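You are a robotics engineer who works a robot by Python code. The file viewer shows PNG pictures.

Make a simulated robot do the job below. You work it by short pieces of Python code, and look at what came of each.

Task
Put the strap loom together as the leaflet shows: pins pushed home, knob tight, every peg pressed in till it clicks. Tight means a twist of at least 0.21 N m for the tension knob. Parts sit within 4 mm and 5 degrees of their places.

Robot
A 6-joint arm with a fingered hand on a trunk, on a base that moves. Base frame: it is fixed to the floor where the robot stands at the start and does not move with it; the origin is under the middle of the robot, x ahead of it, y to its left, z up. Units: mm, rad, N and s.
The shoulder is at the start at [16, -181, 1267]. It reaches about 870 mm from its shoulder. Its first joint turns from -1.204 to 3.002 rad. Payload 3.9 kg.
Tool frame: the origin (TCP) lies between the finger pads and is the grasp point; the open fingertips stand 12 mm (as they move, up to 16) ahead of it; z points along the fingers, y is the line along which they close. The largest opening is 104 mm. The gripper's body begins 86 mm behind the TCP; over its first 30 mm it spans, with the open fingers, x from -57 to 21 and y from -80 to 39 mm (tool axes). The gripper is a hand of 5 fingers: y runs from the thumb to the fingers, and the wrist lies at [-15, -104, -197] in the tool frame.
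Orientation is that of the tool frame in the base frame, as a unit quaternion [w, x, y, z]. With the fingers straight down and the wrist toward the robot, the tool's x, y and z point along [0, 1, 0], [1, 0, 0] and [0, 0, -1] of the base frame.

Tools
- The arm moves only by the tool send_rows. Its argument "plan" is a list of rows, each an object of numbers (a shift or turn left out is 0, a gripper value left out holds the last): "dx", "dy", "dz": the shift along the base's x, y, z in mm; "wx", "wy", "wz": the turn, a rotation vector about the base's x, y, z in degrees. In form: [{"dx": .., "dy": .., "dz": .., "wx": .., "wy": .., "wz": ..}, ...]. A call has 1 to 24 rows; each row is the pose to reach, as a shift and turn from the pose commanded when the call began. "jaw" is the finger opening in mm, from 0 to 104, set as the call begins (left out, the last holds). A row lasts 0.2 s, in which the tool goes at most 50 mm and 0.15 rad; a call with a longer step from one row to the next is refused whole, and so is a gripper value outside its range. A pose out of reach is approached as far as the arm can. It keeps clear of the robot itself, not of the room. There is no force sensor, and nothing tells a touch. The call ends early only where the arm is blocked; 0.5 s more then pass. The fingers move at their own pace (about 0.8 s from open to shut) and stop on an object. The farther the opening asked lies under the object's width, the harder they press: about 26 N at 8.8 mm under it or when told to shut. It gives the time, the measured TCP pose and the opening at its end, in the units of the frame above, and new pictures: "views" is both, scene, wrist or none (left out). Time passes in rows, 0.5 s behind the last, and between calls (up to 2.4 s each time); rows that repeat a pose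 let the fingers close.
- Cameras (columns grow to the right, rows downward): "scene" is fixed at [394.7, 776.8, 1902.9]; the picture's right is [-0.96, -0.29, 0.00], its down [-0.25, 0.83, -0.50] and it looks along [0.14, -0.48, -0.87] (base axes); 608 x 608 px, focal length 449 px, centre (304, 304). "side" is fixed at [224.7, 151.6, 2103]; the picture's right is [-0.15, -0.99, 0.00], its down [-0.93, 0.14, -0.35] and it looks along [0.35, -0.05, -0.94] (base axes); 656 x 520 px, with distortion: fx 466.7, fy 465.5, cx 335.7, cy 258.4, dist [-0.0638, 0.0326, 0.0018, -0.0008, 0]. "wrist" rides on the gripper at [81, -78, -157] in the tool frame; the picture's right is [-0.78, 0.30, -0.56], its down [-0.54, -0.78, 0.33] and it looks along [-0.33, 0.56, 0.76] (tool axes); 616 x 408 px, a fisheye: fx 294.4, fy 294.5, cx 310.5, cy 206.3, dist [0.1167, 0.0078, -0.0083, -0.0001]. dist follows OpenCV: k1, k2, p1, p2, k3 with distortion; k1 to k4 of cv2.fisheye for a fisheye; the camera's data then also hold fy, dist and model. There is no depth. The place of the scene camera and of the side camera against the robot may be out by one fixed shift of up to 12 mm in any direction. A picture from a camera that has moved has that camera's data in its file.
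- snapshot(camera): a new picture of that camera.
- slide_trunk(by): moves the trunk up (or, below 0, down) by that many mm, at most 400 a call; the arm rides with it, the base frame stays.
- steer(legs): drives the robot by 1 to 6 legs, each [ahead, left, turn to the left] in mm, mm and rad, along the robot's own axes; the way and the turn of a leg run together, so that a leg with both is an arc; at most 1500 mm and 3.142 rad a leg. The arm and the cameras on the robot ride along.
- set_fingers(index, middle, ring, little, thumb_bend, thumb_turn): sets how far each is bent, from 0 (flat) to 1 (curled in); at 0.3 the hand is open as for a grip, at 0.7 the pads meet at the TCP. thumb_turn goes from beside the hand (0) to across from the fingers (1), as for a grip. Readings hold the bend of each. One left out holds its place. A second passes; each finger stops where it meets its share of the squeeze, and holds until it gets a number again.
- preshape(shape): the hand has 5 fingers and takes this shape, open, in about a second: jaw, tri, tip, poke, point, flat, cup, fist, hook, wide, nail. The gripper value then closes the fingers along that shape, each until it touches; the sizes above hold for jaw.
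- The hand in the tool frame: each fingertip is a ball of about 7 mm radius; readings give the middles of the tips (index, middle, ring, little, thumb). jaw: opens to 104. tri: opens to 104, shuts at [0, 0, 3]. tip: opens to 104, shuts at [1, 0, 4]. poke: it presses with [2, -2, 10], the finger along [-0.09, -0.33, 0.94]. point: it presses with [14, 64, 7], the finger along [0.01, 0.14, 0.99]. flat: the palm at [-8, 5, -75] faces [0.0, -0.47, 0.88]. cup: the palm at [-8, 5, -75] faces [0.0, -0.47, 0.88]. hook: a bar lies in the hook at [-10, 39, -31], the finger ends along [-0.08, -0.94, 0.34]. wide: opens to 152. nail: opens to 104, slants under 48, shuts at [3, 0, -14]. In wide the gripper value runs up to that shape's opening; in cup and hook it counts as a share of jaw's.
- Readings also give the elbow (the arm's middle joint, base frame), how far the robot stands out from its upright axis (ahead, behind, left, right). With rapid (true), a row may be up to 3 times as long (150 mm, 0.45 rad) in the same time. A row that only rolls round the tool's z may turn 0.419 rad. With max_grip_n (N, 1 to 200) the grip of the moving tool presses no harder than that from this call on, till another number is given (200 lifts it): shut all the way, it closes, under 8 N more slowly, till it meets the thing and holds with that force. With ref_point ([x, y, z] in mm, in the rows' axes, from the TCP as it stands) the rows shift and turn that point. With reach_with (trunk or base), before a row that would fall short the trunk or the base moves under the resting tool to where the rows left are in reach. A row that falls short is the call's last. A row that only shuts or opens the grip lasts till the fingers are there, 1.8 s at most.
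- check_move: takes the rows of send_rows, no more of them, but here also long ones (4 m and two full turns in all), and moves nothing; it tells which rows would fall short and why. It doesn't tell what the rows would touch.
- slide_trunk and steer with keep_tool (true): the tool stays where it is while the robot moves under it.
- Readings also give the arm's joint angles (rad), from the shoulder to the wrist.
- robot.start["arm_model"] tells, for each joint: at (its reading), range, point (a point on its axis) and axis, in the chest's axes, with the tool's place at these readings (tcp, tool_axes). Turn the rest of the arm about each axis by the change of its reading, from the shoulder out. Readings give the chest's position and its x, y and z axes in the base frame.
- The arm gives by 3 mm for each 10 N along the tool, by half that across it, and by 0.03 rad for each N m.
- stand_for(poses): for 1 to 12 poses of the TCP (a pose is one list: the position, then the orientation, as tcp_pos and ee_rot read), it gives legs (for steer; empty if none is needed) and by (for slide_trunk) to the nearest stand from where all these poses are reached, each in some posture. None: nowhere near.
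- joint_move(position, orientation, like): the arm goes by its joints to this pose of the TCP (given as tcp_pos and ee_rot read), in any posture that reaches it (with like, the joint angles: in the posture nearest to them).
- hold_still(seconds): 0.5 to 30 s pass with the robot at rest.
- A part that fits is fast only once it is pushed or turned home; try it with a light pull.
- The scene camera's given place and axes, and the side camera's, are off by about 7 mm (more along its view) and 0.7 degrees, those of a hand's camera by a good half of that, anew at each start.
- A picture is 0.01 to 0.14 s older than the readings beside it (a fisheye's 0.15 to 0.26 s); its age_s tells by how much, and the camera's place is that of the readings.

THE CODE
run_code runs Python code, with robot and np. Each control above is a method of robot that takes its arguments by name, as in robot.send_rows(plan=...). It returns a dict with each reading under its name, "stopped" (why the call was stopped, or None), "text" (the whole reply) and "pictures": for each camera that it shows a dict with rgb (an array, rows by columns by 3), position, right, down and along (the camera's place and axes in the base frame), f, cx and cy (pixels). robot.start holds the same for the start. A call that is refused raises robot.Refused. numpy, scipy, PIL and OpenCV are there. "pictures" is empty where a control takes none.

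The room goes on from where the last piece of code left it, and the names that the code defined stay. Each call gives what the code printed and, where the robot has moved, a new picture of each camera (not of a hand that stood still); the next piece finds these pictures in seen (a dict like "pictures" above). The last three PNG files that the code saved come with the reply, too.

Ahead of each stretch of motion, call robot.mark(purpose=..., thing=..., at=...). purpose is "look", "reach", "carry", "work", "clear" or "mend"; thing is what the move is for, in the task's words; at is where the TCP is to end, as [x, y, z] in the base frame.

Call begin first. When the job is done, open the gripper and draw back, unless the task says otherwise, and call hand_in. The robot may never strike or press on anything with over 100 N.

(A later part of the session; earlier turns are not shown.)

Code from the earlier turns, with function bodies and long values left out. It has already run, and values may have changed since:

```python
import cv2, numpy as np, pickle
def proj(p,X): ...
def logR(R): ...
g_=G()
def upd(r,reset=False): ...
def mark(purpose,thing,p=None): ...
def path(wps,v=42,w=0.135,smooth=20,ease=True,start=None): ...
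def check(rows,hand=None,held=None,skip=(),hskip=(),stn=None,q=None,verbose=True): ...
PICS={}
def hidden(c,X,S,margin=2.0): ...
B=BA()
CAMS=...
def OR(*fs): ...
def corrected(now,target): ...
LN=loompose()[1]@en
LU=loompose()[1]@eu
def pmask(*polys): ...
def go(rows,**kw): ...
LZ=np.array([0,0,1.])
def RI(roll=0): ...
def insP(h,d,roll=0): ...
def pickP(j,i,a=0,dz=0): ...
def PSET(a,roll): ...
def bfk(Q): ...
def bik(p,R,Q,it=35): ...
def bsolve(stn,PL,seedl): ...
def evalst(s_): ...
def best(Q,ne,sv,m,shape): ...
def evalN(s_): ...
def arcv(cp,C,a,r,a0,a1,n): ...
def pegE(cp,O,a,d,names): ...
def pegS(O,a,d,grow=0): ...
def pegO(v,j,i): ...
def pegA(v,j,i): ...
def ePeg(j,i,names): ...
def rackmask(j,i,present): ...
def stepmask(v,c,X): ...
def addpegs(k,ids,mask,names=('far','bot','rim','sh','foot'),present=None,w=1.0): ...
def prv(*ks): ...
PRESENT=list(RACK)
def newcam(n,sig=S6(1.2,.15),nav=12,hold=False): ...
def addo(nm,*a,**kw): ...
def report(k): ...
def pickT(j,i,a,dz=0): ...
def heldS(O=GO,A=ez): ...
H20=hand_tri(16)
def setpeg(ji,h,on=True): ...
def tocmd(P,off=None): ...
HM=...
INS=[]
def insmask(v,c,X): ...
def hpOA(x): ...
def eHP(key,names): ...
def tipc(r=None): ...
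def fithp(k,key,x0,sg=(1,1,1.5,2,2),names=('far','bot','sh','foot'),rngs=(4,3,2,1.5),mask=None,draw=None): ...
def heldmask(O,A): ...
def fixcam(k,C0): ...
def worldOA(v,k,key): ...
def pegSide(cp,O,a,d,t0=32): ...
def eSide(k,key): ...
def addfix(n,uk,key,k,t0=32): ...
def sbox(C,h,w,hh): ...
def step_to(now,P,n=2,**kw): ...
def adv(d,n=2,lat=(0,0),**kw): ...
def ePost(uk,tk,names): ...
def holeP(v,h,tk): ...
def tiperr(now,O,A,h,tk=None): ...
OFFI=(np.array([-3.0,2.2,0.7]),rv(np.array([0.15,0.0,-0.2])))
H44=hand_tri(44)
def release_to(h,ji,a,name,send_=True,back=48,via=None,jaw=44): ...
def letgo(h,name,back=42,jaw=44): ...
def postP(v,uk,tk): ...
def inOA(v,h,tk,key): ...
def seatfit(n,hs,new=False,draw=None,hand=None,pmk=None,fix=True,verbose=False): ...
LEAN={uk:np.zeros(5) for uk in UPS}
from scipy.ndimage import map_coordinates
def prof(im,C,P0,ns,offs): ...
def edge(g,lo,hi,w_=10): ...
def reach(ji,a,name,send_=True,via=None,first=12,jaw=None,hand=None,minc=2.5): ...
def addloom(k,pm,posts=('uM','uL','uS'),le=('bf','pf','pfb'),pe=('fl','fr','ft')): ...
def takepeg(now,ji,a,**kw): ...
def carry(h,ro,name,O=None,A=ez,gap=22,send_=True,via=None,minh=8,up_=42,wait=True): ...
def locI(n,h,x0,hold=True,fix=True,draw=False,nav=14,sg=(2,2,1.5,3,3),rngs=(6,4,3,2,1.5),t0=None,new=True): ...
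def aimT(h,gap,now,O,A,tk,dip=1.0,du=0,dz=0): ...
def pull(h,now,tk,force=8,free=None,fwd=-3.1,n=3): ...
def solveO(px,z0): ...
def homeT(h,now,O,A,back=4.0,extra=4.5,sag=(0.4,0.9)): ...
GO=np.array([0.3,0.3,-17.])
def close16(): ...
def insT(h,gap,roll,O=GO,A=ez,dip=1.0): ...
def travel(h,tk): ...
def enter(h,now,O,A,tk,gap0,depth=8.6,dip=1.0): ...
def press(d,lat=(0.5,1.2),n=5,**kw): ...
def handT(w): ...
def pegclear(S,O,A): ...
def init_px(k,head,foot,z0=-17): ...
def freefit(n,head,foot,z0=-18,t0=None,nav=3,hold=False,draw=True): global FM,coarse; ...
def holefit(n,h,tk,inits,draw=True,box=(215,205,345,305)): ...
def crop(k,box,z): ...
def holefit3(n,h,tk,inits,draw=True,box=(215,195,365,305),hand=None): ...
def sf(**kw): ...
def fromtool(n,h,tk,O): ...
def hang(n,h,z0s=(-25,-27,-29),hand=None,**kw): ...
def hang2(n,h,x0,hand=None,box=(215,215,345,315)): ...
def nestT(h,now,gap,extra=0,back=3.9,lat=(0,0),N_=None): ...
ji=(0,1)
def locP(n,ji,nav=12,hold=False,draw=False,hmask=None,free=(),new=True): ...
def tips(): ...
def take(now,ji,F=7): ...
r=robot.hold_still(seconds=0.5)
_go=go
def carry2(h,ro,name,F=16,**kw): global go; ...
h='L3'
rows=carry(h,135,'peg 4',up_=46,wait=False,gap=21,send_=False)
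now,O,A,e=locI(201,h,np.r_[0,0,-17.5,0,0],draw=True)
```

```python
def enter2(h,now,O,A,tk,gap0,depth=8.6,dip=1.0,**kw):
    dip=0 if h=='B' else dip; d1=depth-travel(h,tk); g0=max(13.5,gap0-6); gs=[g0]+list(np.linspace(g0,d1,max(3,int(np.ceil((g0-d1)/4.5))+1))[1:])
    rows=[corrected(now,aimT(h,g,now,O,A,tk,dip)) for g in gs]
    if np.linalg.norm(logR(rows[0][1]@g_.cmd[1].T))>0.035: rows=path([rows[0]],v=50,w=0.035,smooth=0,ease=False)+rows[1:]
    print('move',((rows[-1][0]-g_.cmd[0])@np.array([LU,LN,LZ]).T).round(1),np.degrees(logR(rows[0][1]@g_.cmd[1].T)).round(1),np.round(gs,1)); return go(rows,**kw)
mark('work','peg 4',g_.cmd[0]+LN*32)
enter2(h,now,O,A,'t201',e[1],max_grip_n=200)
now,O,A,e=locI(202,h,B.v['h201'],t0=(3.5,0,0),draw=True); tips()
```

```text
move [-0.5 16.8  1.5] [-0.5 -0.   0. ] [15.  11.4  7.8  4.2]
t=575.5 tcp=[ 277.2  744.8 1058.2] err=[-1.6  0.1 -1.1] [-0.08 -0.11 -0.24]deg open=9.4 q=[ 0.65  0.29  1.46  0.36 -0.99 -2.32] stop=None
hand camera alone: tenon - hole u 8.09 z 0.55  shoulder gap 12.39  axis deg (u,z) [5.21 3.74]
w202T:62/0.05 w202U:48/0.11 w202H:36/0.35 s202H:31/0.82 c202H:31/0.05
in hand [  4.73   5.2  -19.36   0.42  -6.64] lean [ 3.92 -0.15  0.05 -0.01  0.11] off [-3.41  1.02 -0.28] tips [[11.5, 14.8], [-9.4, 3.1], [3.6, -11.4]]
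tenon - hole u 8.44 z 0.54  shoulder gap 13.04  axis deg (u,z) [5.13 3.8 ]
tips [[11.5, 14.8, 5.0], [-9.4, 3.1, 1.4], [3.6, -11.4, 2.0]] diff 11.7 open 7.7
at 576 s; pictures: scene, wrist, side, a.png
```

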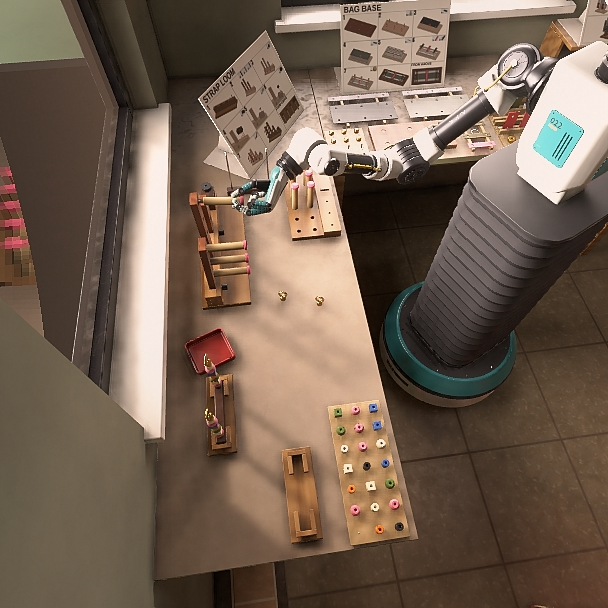

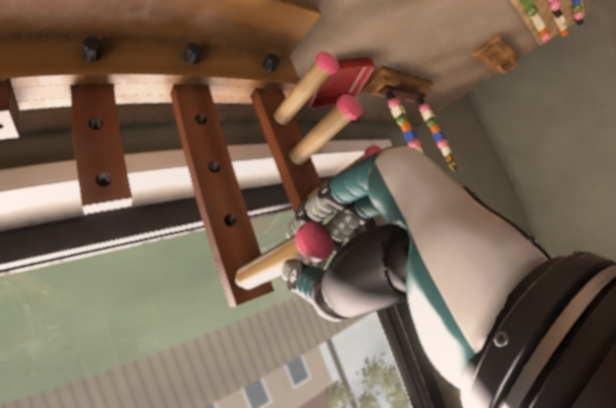

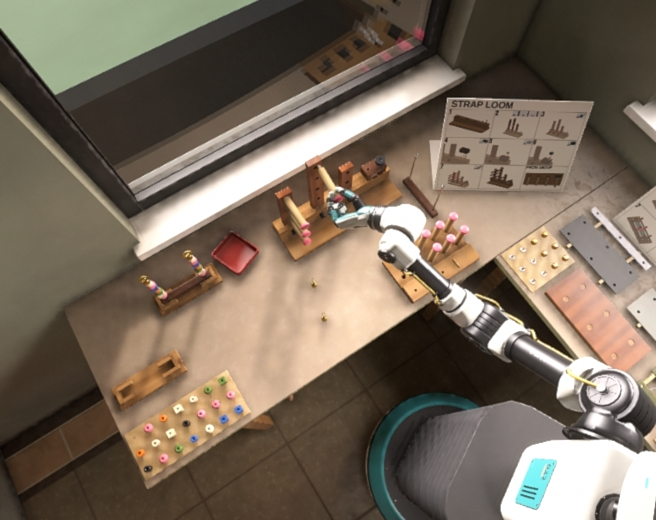

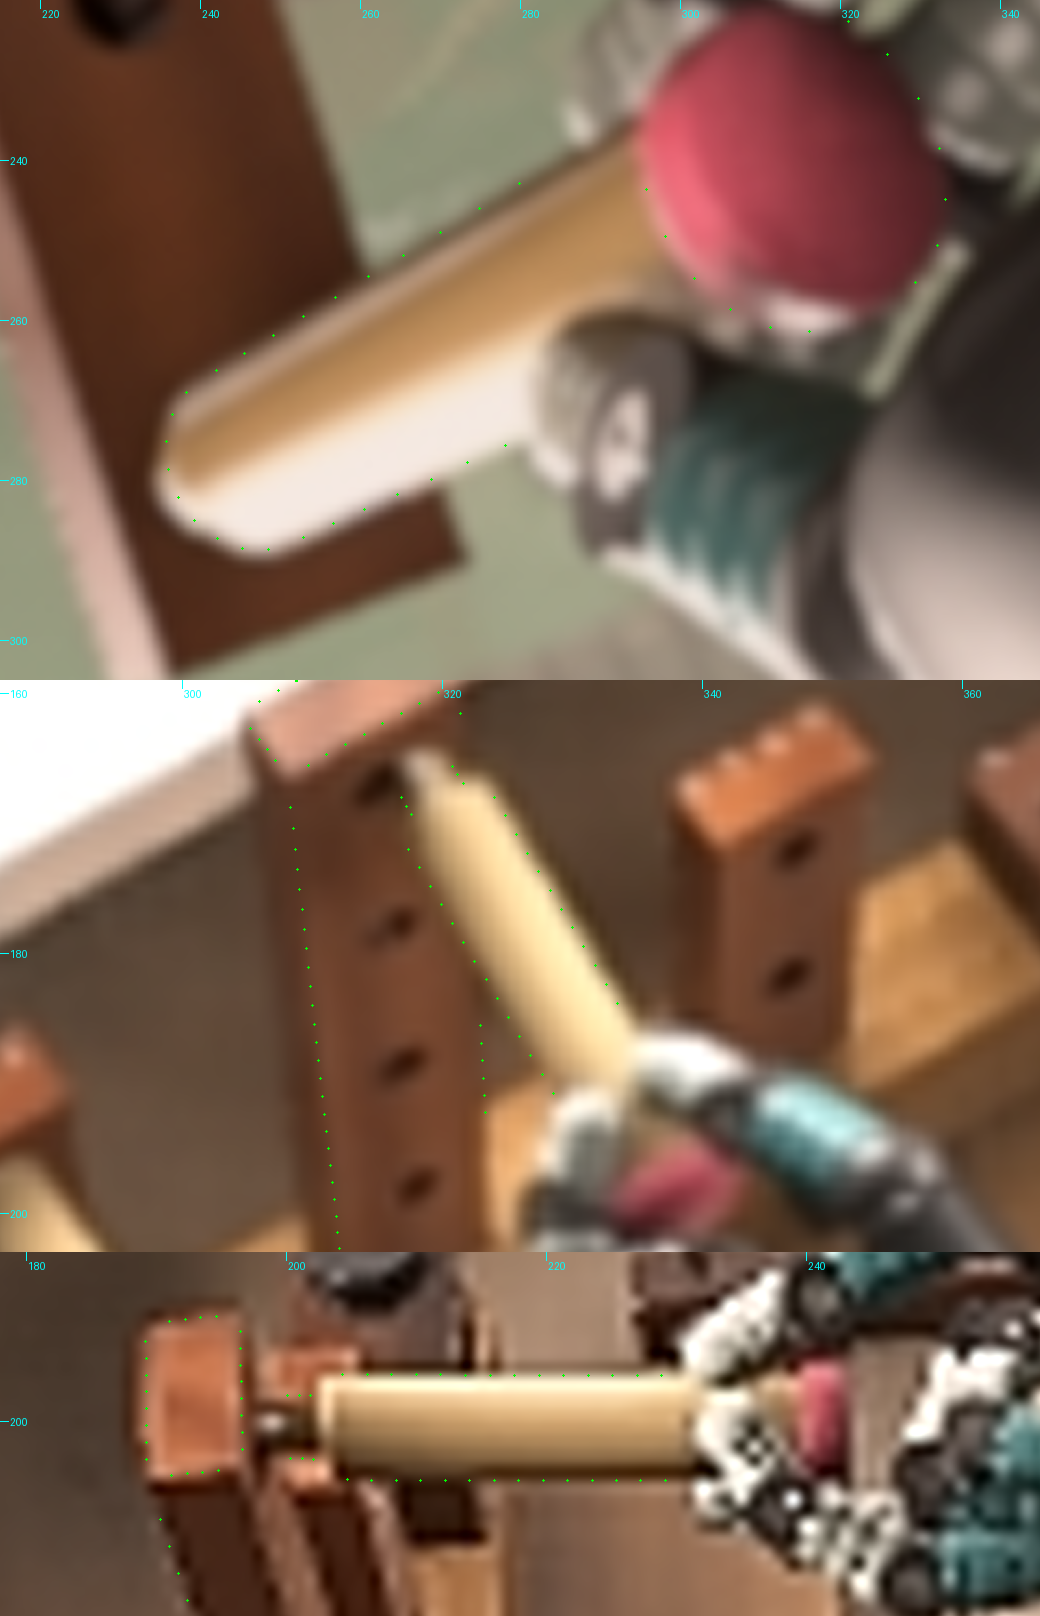

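```python
B.v['tmp']=np.array([0.5,-0.1,0,0,0.]); p,R=g_.cmd
now0=(now[0]+LN*2.3,now[1])
T=corrected(now0,aimT(h,17.5,now0,O,A,'tmp'))
print((T[0]-p).round(1),np.degrees(logR(T[1]@R.T)).round(1))
rows=[(p-LN*8,R)]+path([T],v=50,w=0.05,smooth=0,ease=False,start=(p-LN*8,R))
check(rows,H20)
mark('mend','peg 4',T[0]); go(rows,max_grip_n=16); tips()
now,O,A,e=locI(203,h,B.v['h202'],t0=(1.5,0,0),draw=True); tips()
```

```text
[ -0.2 -10.6   5.2] [-3.7  0.1  5.1]
rows=4 ikerr=0.0 marg=0.63 sv=-92..-90 dq=0.05 arm=(190.4, 'pgh02', 3) hand=(66.4, 'ihM2', 55, 0) held=(1000000000.0,) qend=[ 0.65  0.36  1.5   0.53 -1.1  -2.37]
t=577.4 tcp=[ 277.   735.3 1062.7] err=[-1.6  1.2 -1.8] [-0.06 -0.06  0.27]deg open=7.6 q=[ 0.65  0.35  1.51  0.52 -1.1  -2.37] stop=None
tips [[9.8, 12.9, 4.9], [-7.8, 7.4, 2.8], [-2.6, -13.4, 3.8]] diff 5.5 open 7.6
hand camera alone: tenon - hole u -4.33 z -4.18  shoulder gap 17.25  axis deg (u,z) [-5.24 -5.3 ]
w203T:62/0.07 w203U:57/0.10 w203H:35/0.09 s203H:21/0.13 c203H:33/0.09
in hand [  5.72  -1.47 -19.12   0.16  -0.36] lean [-0.08 -0.02 -0.06  0.05 -0.  ] off [-3.49  1.93 -0.64] tips [[10.4, 13.2], [-8.1, 8.7], [-2.6, -13.4]]
tenon - hole u -4.17 z -4.15  shoulder gap 17.46  axis deg (u,z) [-5.19 -5.21]
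tips [[10.4, 13.2, 5.2], [-8.1, 8.7, 3.1], [-2.6, -13.4, 3.8]] diff 4.5 open 8.2
at 578 s; pictures: scene, wrist, side, a.png
```

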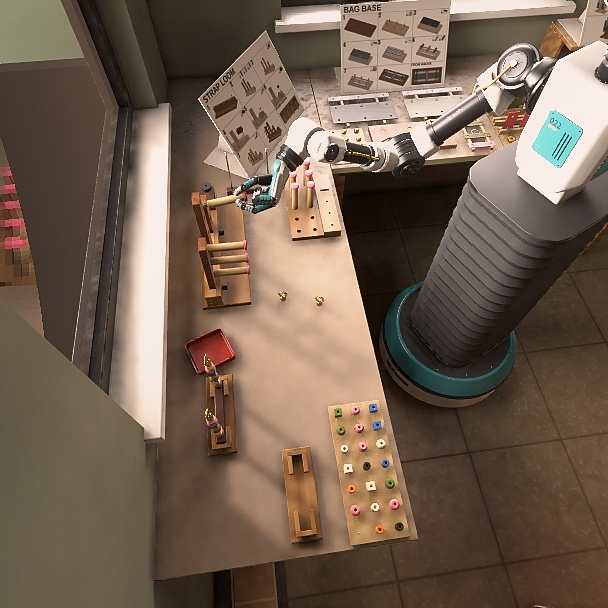

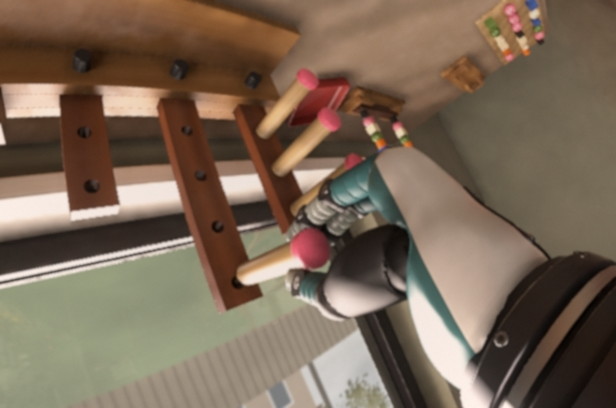

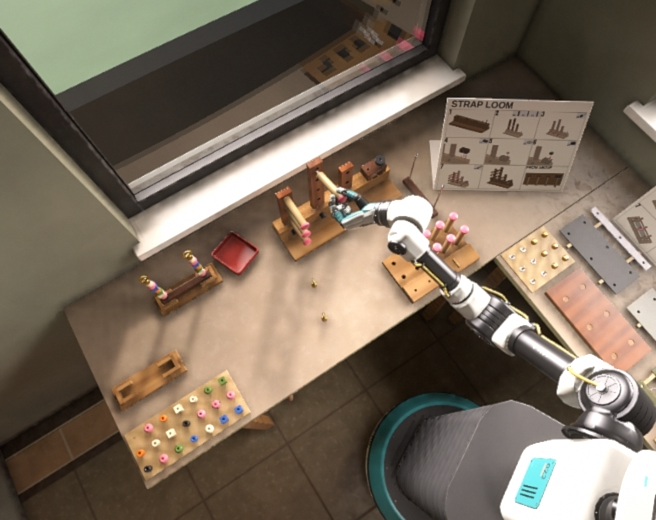

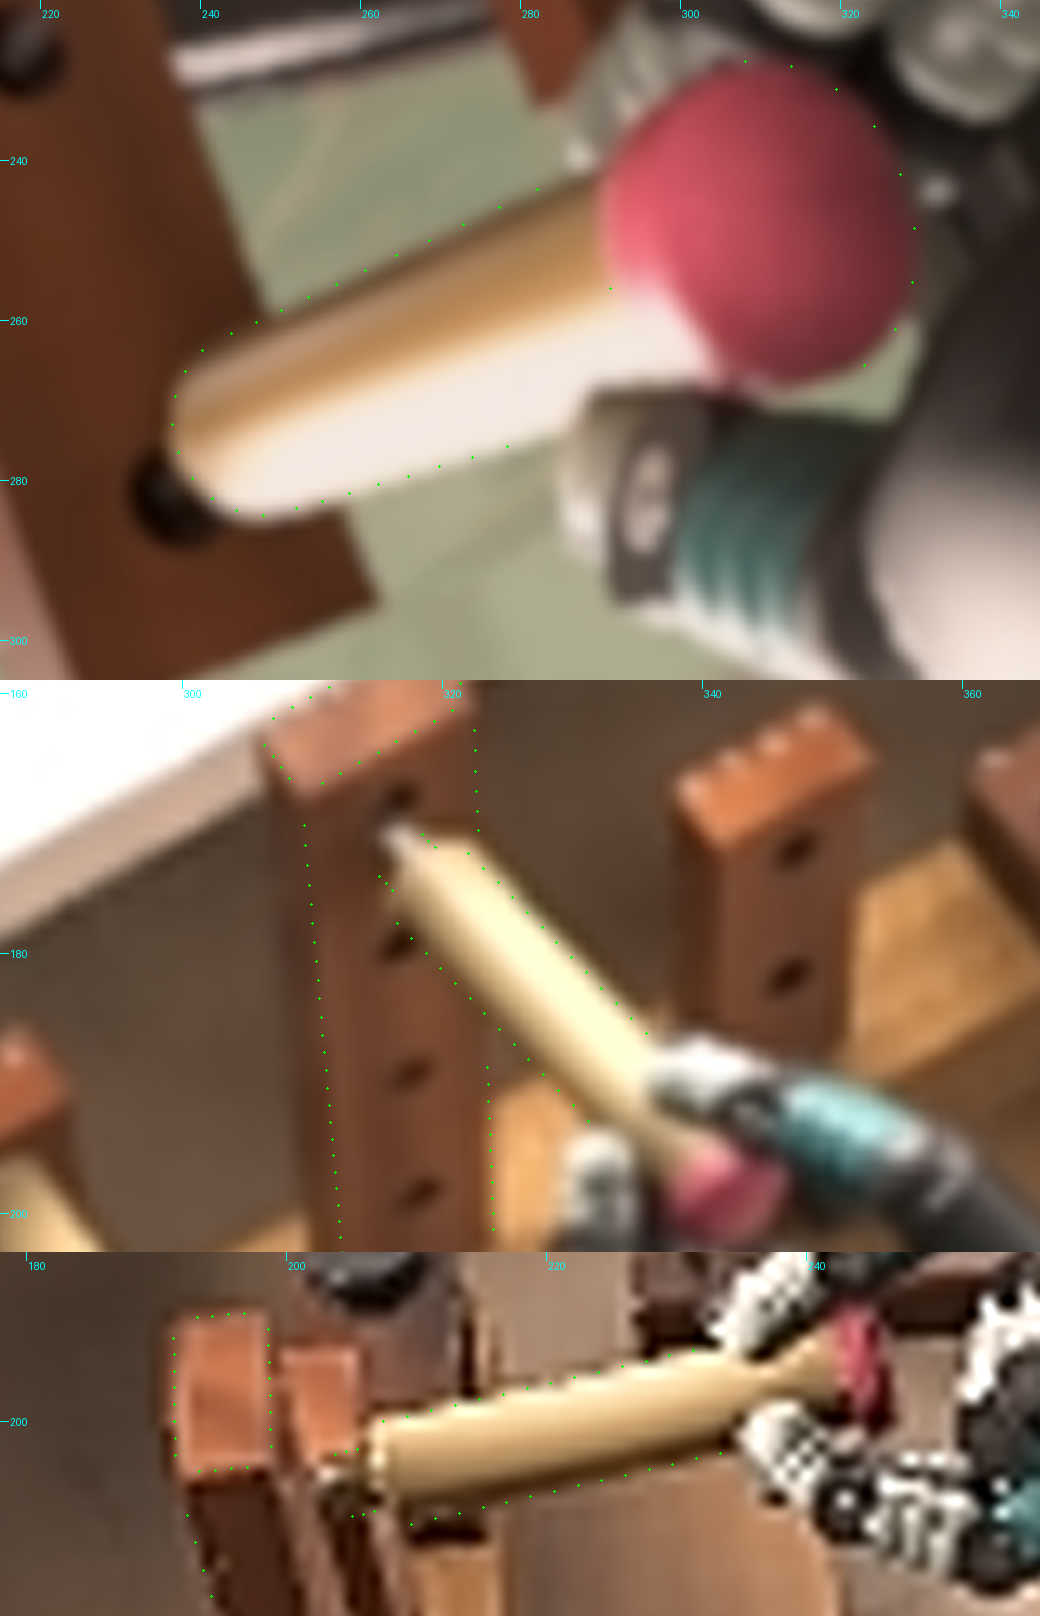

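```python
p,R=g_.cmd
T=corrected(now,aimT(h,15,now,O,A,'t203'))
print((T[0]-p).round(1),np.degrees(logR(T[1]@R.T)).round(1))
rows=path([T],v=50,w=0.06,smooth=0,ease=False)
mark('mend','peg 4',T[0]); go(rows); tips()
now,O,A,e=locI(204,h,B.v['h203'],t0=(0,0,0),draw=False); tips()
```

```text
[-4.1  1.7 -2.6] [ 4.2 -0.  -5.2]
t=578.8 tcp=[ 273.4  736.8 1061.3] err=[-1.   1.1 -0.6] [ 0.27 -0.15  0.03]deg open=10.8 q=[ 0.62  0.28  1.5   0.34 -0.99 -2.31] stop=None
tips [[8.8, 12.5, 5.1], [-9.4, 6.0, 0.8], [2.4, -16.2, 2.8]] diff 6.5 open 10.8
hand camera alone: tenon - hole u 5.05 z -5.19  shoulder gap 15.03  axis deg (u,z) [ 2.21 -3.74]
w204T:62/0.07 w204U:48/0.16 w204H:31/0.16 s204H:29/0.58 c204H:28/0.14
in hand [  6.6   -2.37 -19.23   3.59   0.24] lean [-0.28  0.06 -0.02 -0.01  0.06] off [-3.59  2.46 -0.72] tips [[9.8, 13.7], [-9.4, 6.0], [2.4, -16.2]]
tenon - hole u 5.00 z -5.24  shoulder gap 14.99  axis deg (u,z) [ 2.25 -3.71]
tips [[9.8, 13.7, 4.3], [-9.4, 6.0, 0.8], [2.4, -16.2, 2.8]] diff 7.7 open 11.2
at 579 s; pictures: scene, wrist, side
```

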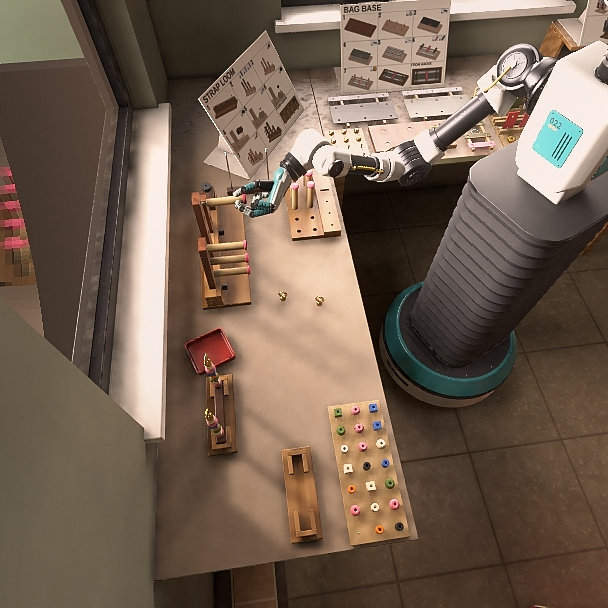

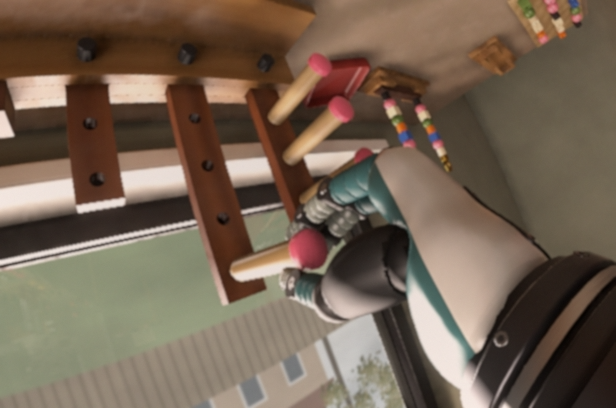

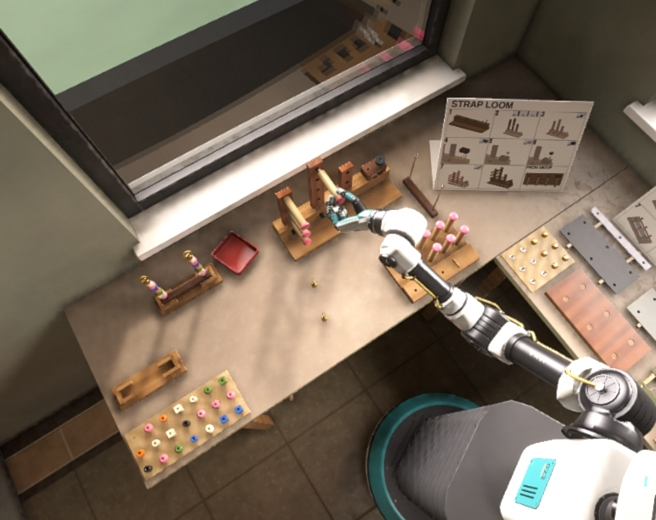

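```python
now,O,A,e=locI(205,h,B.v['h204'],t0=(0,0,0),hold=False,draw=True); print(robot.snapshot(camera='wrist')['text'][:300])
```

```text
hand camera alone: tenon - hole u 5.05 z -5.14  shoulder gap 15.03  axis deg (u,z) [ 2.19 -3.73]
w205T:62/0.07 w205U:48/0.10 w205H:31/0.15 s205H:28/0.45 c205H:28/0.15
in hand [  6.64  -2.34 -19.3    3.55   0.2 ] lean [-0.3   0.1  -0.02 -0.02  0.02] off [-3.59  2.49 -0.69] tips [[9.8, 13.7], [-9.4, 6.0], [2.4, -16.2]]
tenon - hole u 4.99 z -5.19  shoulder gap 14.99  axis deg (u,z) [ 2.25 -3.68]
taken
at 579 s; pictures: a.png
```

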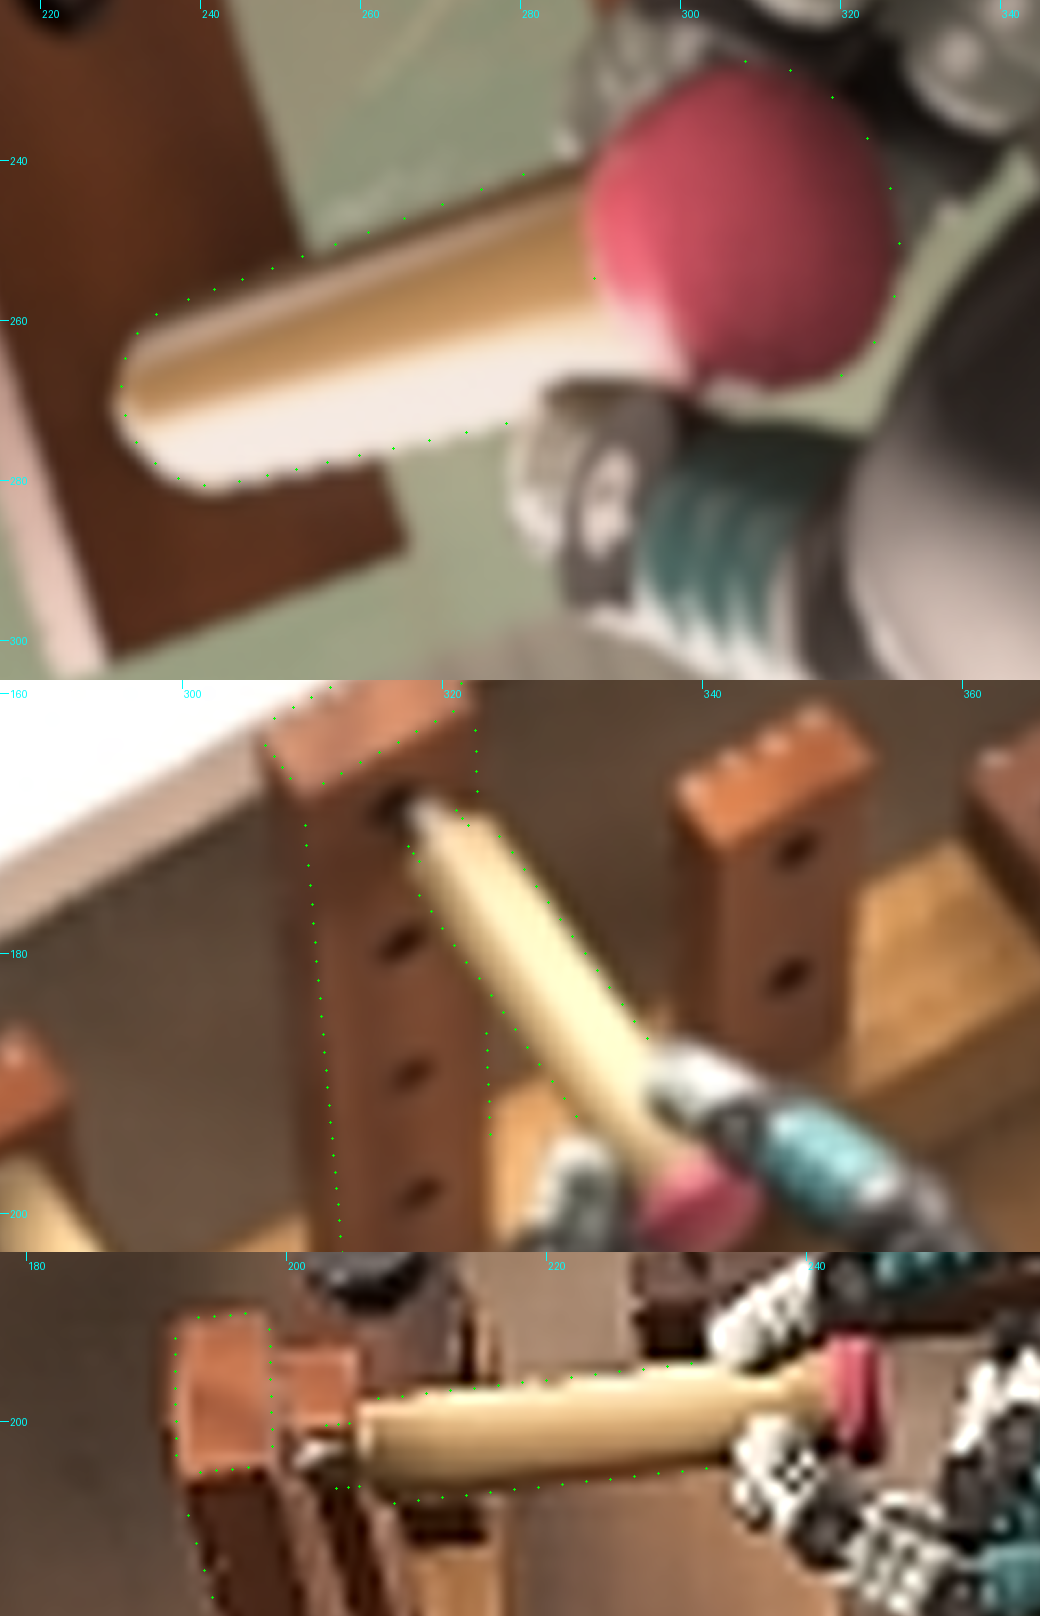

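```python
p,R=g_.cmd; l=-LU*e[0]-LZ*e[2]; tv=travel(h,'t205'); print(tv)
# drift of the tenon along its own tilt is nil for a pure shift along n
rows=[(p+l*0.9,R),(p+l+LZ*0.5+LN*1.5,R),(p+l+LZ*0.5+LN*5,R),(p+l+LZ*0.5+LN*8.5,R),(p+l+LZ*0.5+LN*(15-8.6+tv),R)]
mark('work','peg 4',rows[-1][0]); go(rows); tips()
now,O,A,e=locI(206,h,B.v['h205'],t0=(3.5,0,0),draw=True); tips()
```

```text
4.9157076609419
t=580.8 tcp=[ 269.2  748.3 1067.5] err=[-0.1  1.3 -0.1] [ 0.21 -0.14  0.18]deg open=11.3 q=[ 0.67  0.27  1.44  0.34 -0.99 -2.33] stop=None
tips [[8.8, 13.5, 4.7], [-9.4, 6.0, 0.8], [0.9, -15.4, 3.3]] diff 7.5 open 11.3
hand camera alone: tenon - hole u -0.09 z 0.06  shoulder gap 9.20  axis deg (u,z) [ 2.77 -2.94]
w206T:61/0.06 w206U:48/0.15 w206H:32/0.15 s206H:29/0.78 c206H:28/0.26
in hand [  5.78  -1.26 -19.26   4.24  -0.04] lean [3.56 0.03 0.08 0.01 0.14] off [-3.54  1.97 -0.27] tips [[10.3, 13.9], [-9.4, 1.7], [0.5, -13.5]]
tenon - hole u -0.14 z 0.07  shoulder gap 8.90  axis deg (u,z) [ 2.92 -2.91]
tips [[10.3, 13.9, 4.4], [-9.4, 1.7, 0.2], [0.5, -13.5, 3.7]] diff 12.2 open 9.0
at 581 s; pictures: scene, wrist, side, a.png
```

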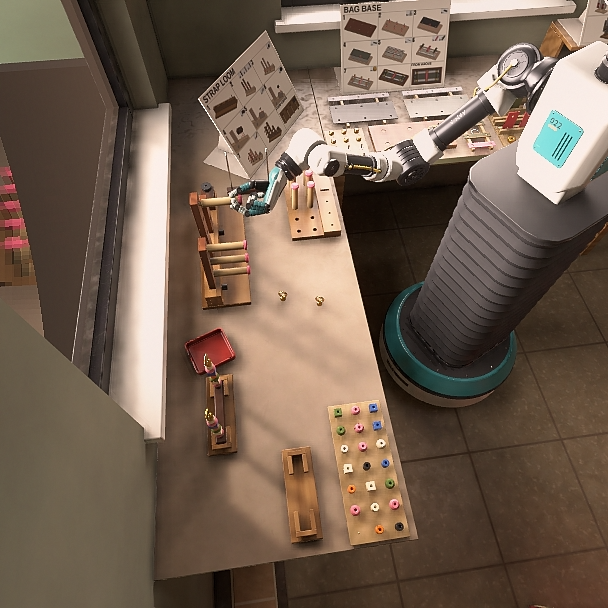

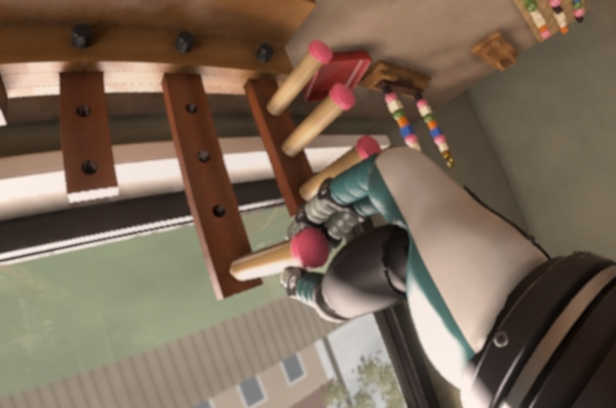

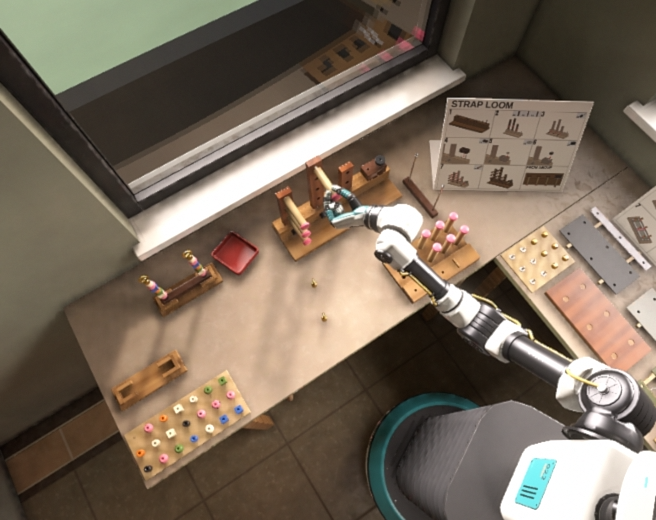

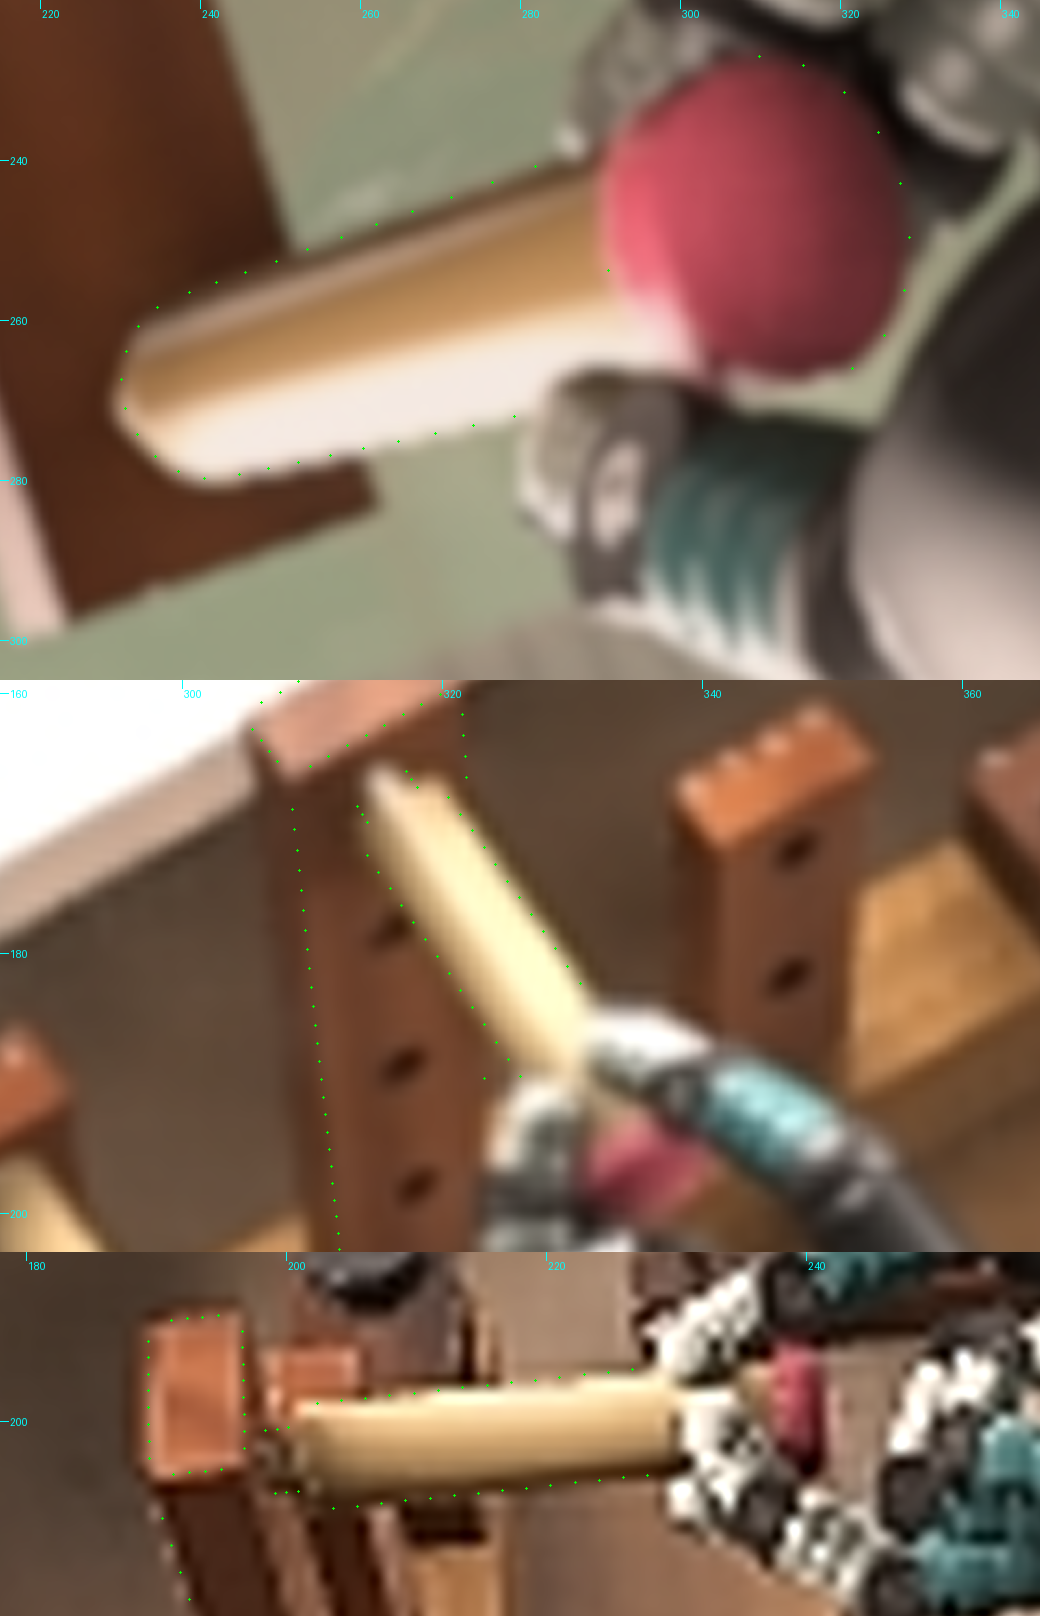

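```python
mark('work','peg 4',g_.cmd[0]+LN*7); press(7,lat=(0.3,0.0),n=3); tips()
now,O,A,e=locI(207,h,B.v['h206'],t0=(3.9,0,0),draw=True); tips()
```

```text
t=582.3 tcp=[ 267.4  753.2 1066.8] err=[-2.2 -0.8 -0.8] [ 0.07 -0.19  0.04]deg open=8.9 q=[ 0.69  0.27  1.41  0.35 -0.98 -2.34] stop=None
tips [[6.7, 13.5, 4.7], [-9.7, 0.9, -0.8], [-0.1, -12.3, 2.6]] diff 12.6 open 8.9
hand camera alone: tenon - hole u -0.64 z 0.10  shoulder gap 4.88  axis deg (u,z) [ 3.57 -2.88]
w207T:61/0.04 w207U:48/0.14 w207H:30/0.18 s207H:24/0.19 c207H:23/0.13
in hand [  4.73  -0.04 -19.8    4.68  -0.47] lean [ 3.82 -0.13  0.09 -0.03  0.16] off [-3.75 -0.07 -0.26] tips [[6.7, 13.5], [-9.7, 0.9], [-0.1, -12.3]]
tenon - hole u -0.62 z 0.11  shoulder gap 4.87  axis deg (u,z) [ 3.52 -2.94]
tips [[6.7, 13.5, 4.7], [-9.7, 0.9, -0.8], [-0.1, -12.3, 2.6]] diff 12.6 open 8.9
at 583 s; pictures: scene, wrist, side, a.png
```

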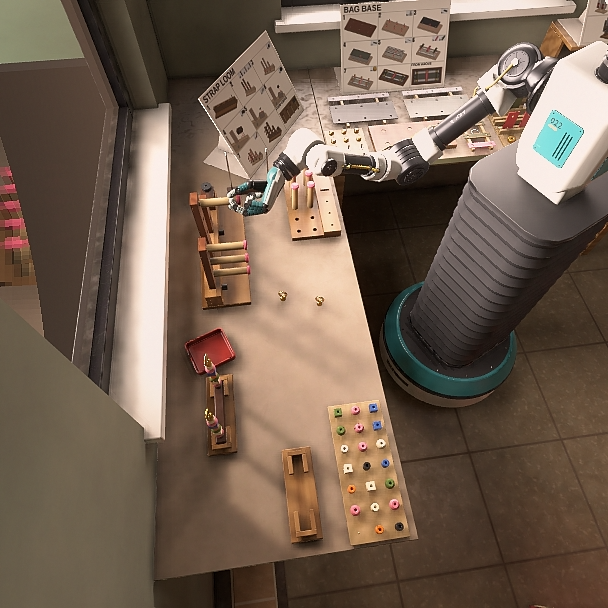

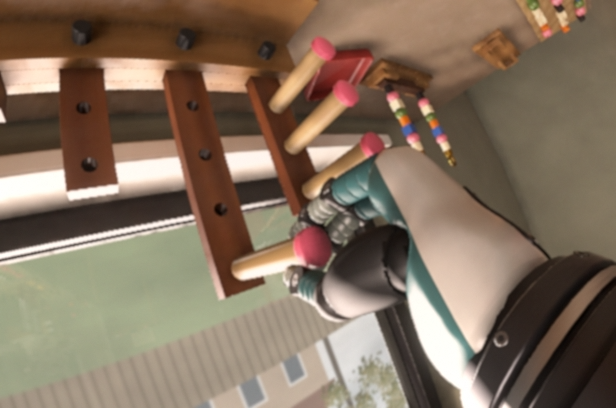

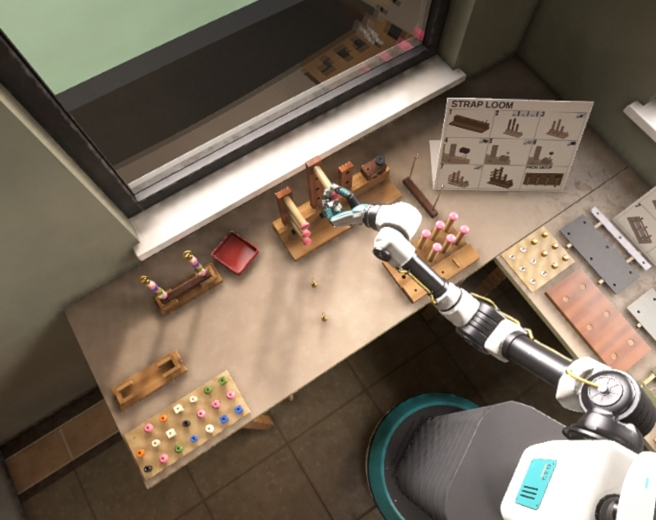

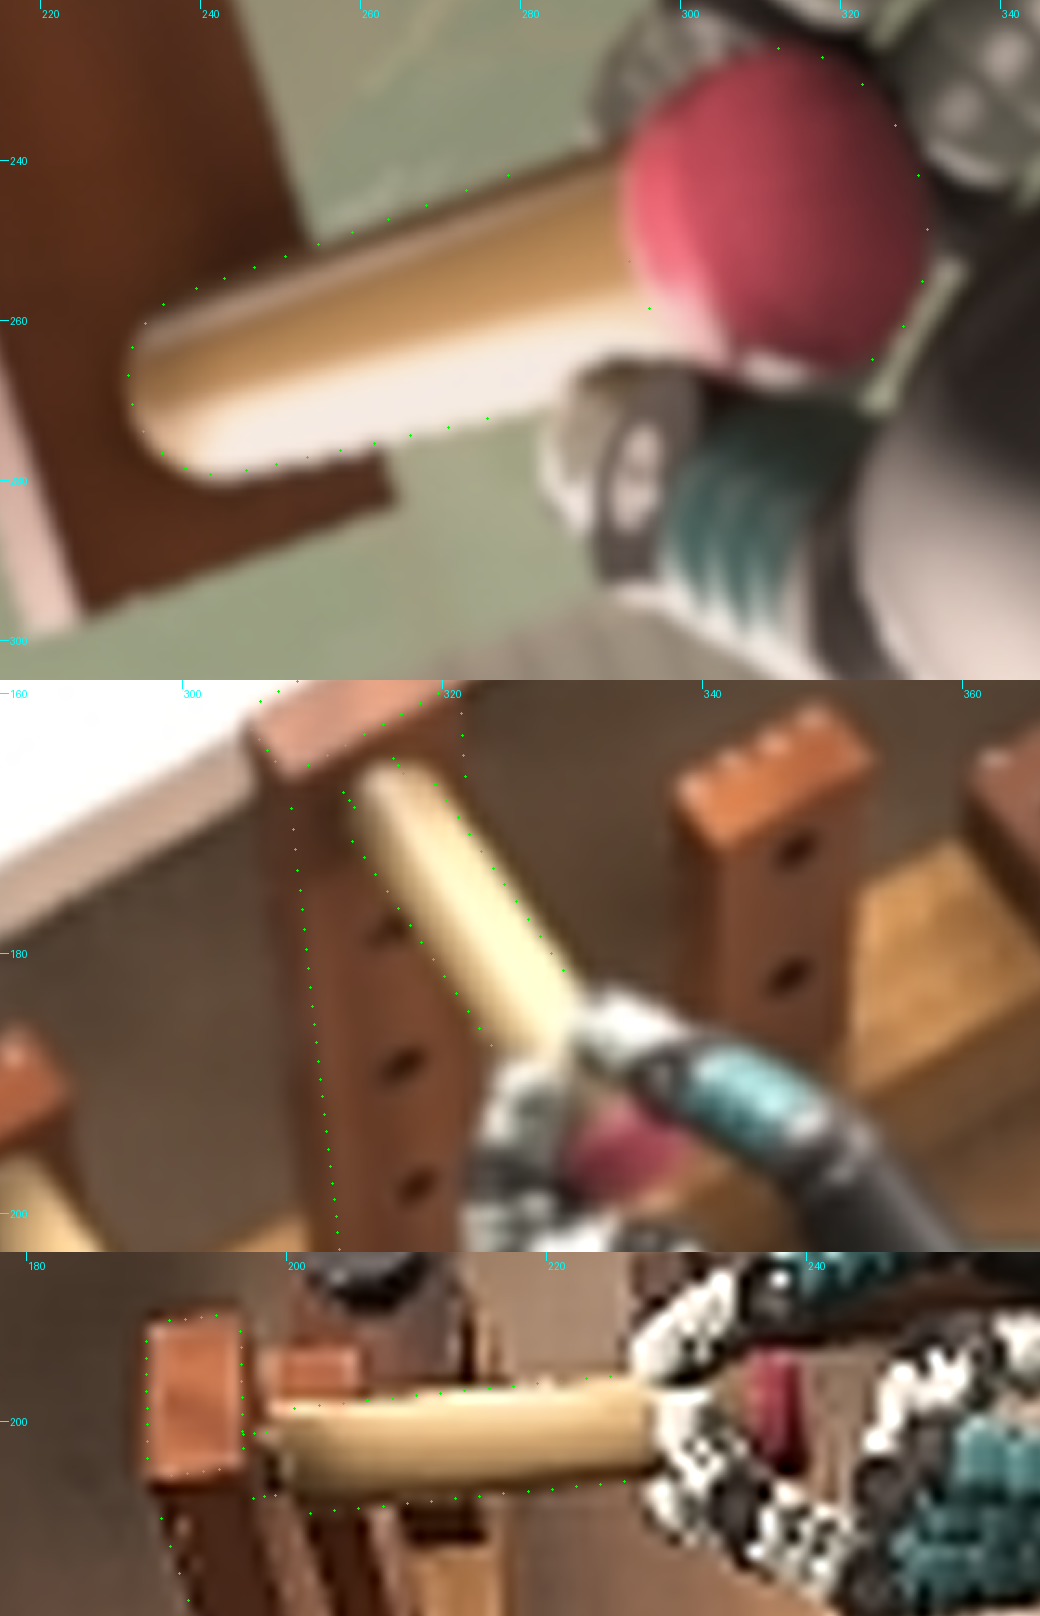

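```python
def unhand(h,name,O,back=53,sh=(9,7),jaw=44,send_=True):
    p,R=g_.cmd; l=R@np.r_[sh,0]
    rows=[(p,R),(p+l*0.8-LN*10,R),(p+l-LN*(back*0.62),R),(p+l-LN*back,R)]
    c=check([(p_+OFFI[0],R_) for p_,R_ in rows],H44)
    if not send_: return rows
    assert c['hand'][0]>2
    mark('clear',name,rows[-1][0]); return go(rows,jaw=jaw)
unhand(h,'peg 4',O)
r=robot.hold_still(seconds=0.5); upd(r); tips()
```

```text
rows=4 ikerr=0.0 marg=0.65 sv=-91..-89 dq=0.11 arm=(198.2, 'pgh02', 1) hand=(48.6, 'ihM2', 54, 1) held=(1000000000.0,) qend=[ 0.53  0.26  1.64  0.3  -1.03 -2.26]
t=585.2 tcp=[ 270.7  702.5 1054.7] err=[-0.8  1.7 -1.6] [ 0.06 -0.11  0.12]deg open=44.1 q=[ 0.52  0.26  1.66  0.3  -1.04 -2.26] stop=None
tips [[7.9, 28.8, 4.0], [-8.7, 29.4, 3.9], [-0.3, -29.9, 2.6]] diff -0.6 open 44.1
at 586 s; pictures: scene, wrist, side
```

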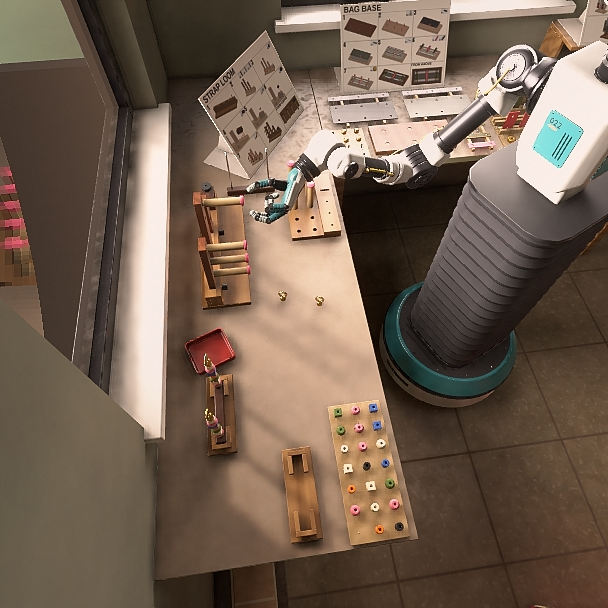

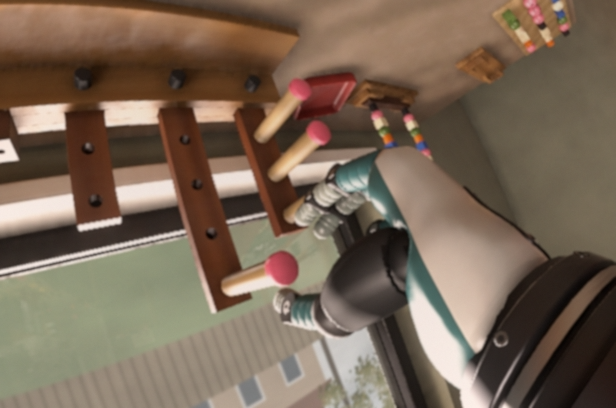

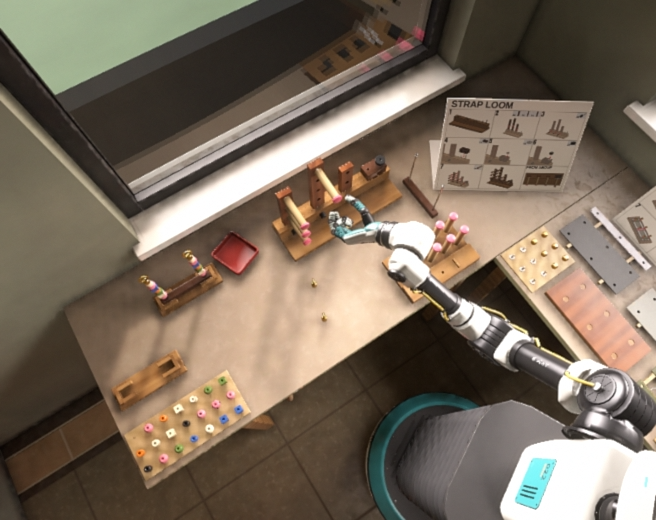

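```python
def headinit(n,h,tk,gap=5.5):
    k='w%d'%n; c=CAMS[k](B.v); im=PICS[k]['rgb'].astype(np.float32); d=B.v['pg']; cp=c['position']
    pk=np.clip((im[...,0]-im[...,1])/(im[...,0]+25)*1.0+(im[...,2]-im[...,1])/(im[...,0]+25)*2,0,0.4); pk=cv2.GaussianBlur(pk,(0,0),0.8)
    sm=lambda I,uv:map_coordinates(I,[uv[:,1],uv[:,0]],order=1,mode='nearest'); best=(-9,)
    for a in np.arange(-13,13.1,0.5):
        for b in np.arange(-13,13.1,0.5):
            B.v['tmpk']=np.array([gap,a,b]); O,A=inOA(B.v,h,tk,'tmpk')
            X=np.vstack([arcv(cp,O,A,d[0],95,265,12)[0],arcv(cp,O+A*d[1]*0.5,A,d[0],-85,85,12)[0]]); uv=proj(c,X); m=uv.mean(0); e=uv-m; e/=np.linalg.norm(e,axis=1)[:,None]
            s=(sm(pk,uv-2*e)-sm(pk,uv+2*e)).mean()
            if s>best[0]: best=(s,[gap,a,b])
    return np.array(best[1])
def hang3(n,h,hand=None,hm=None,gap=5.5,box=(200,215,350,320),new=True,lean=None):
    hand=H44 if hand is None else hand; hm=HM if hm is None else hm; uk='u'+h[0]; tk='t%d%s'%(n,h[0])
    if lean is not None and h!='B': LEAN[uk][0]=lean
    B.v['tmpk']=np.array([gap,0,3.])
    seatfit(n,[q for q in INS if q!=h][-1:],new=new,hand=hand,pmk=OR(pmask(hm),lambda v,c,X:hidden(c,X,pegS(*inOA(v,h,tk,'tmpk'),v['pg']),6)))
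    x0=headinit(n,h,tk,gap); print('init',x0)
    return holefit3(n,h,tk,[x0],hand=hand,box=box)
now,O,A=hang3(208,h,lean=-2)
```

```text
uM lean [-2.96 -0.17 -0.03 -0.08 -0.08]; uL lean [-2.68 -0.1  -0.01 -0.13  0.13]; uS lean [-0.   -0.04  0.02  0.14  0.  ]; 
M0 gap, tilt u, z [ 0.2  -0.55 -0.35] +- [0.41 0.49 0.29]
init [ 5.5  2.5 -1.5]
63.0 [ 5.96  2.37 -1.76]
in tool: head [ 1.  -4.7 21.7] at tips [ 0.4 -4.1  3.5] [ 2. -2.]
at 586 s; pictures: a.png
```

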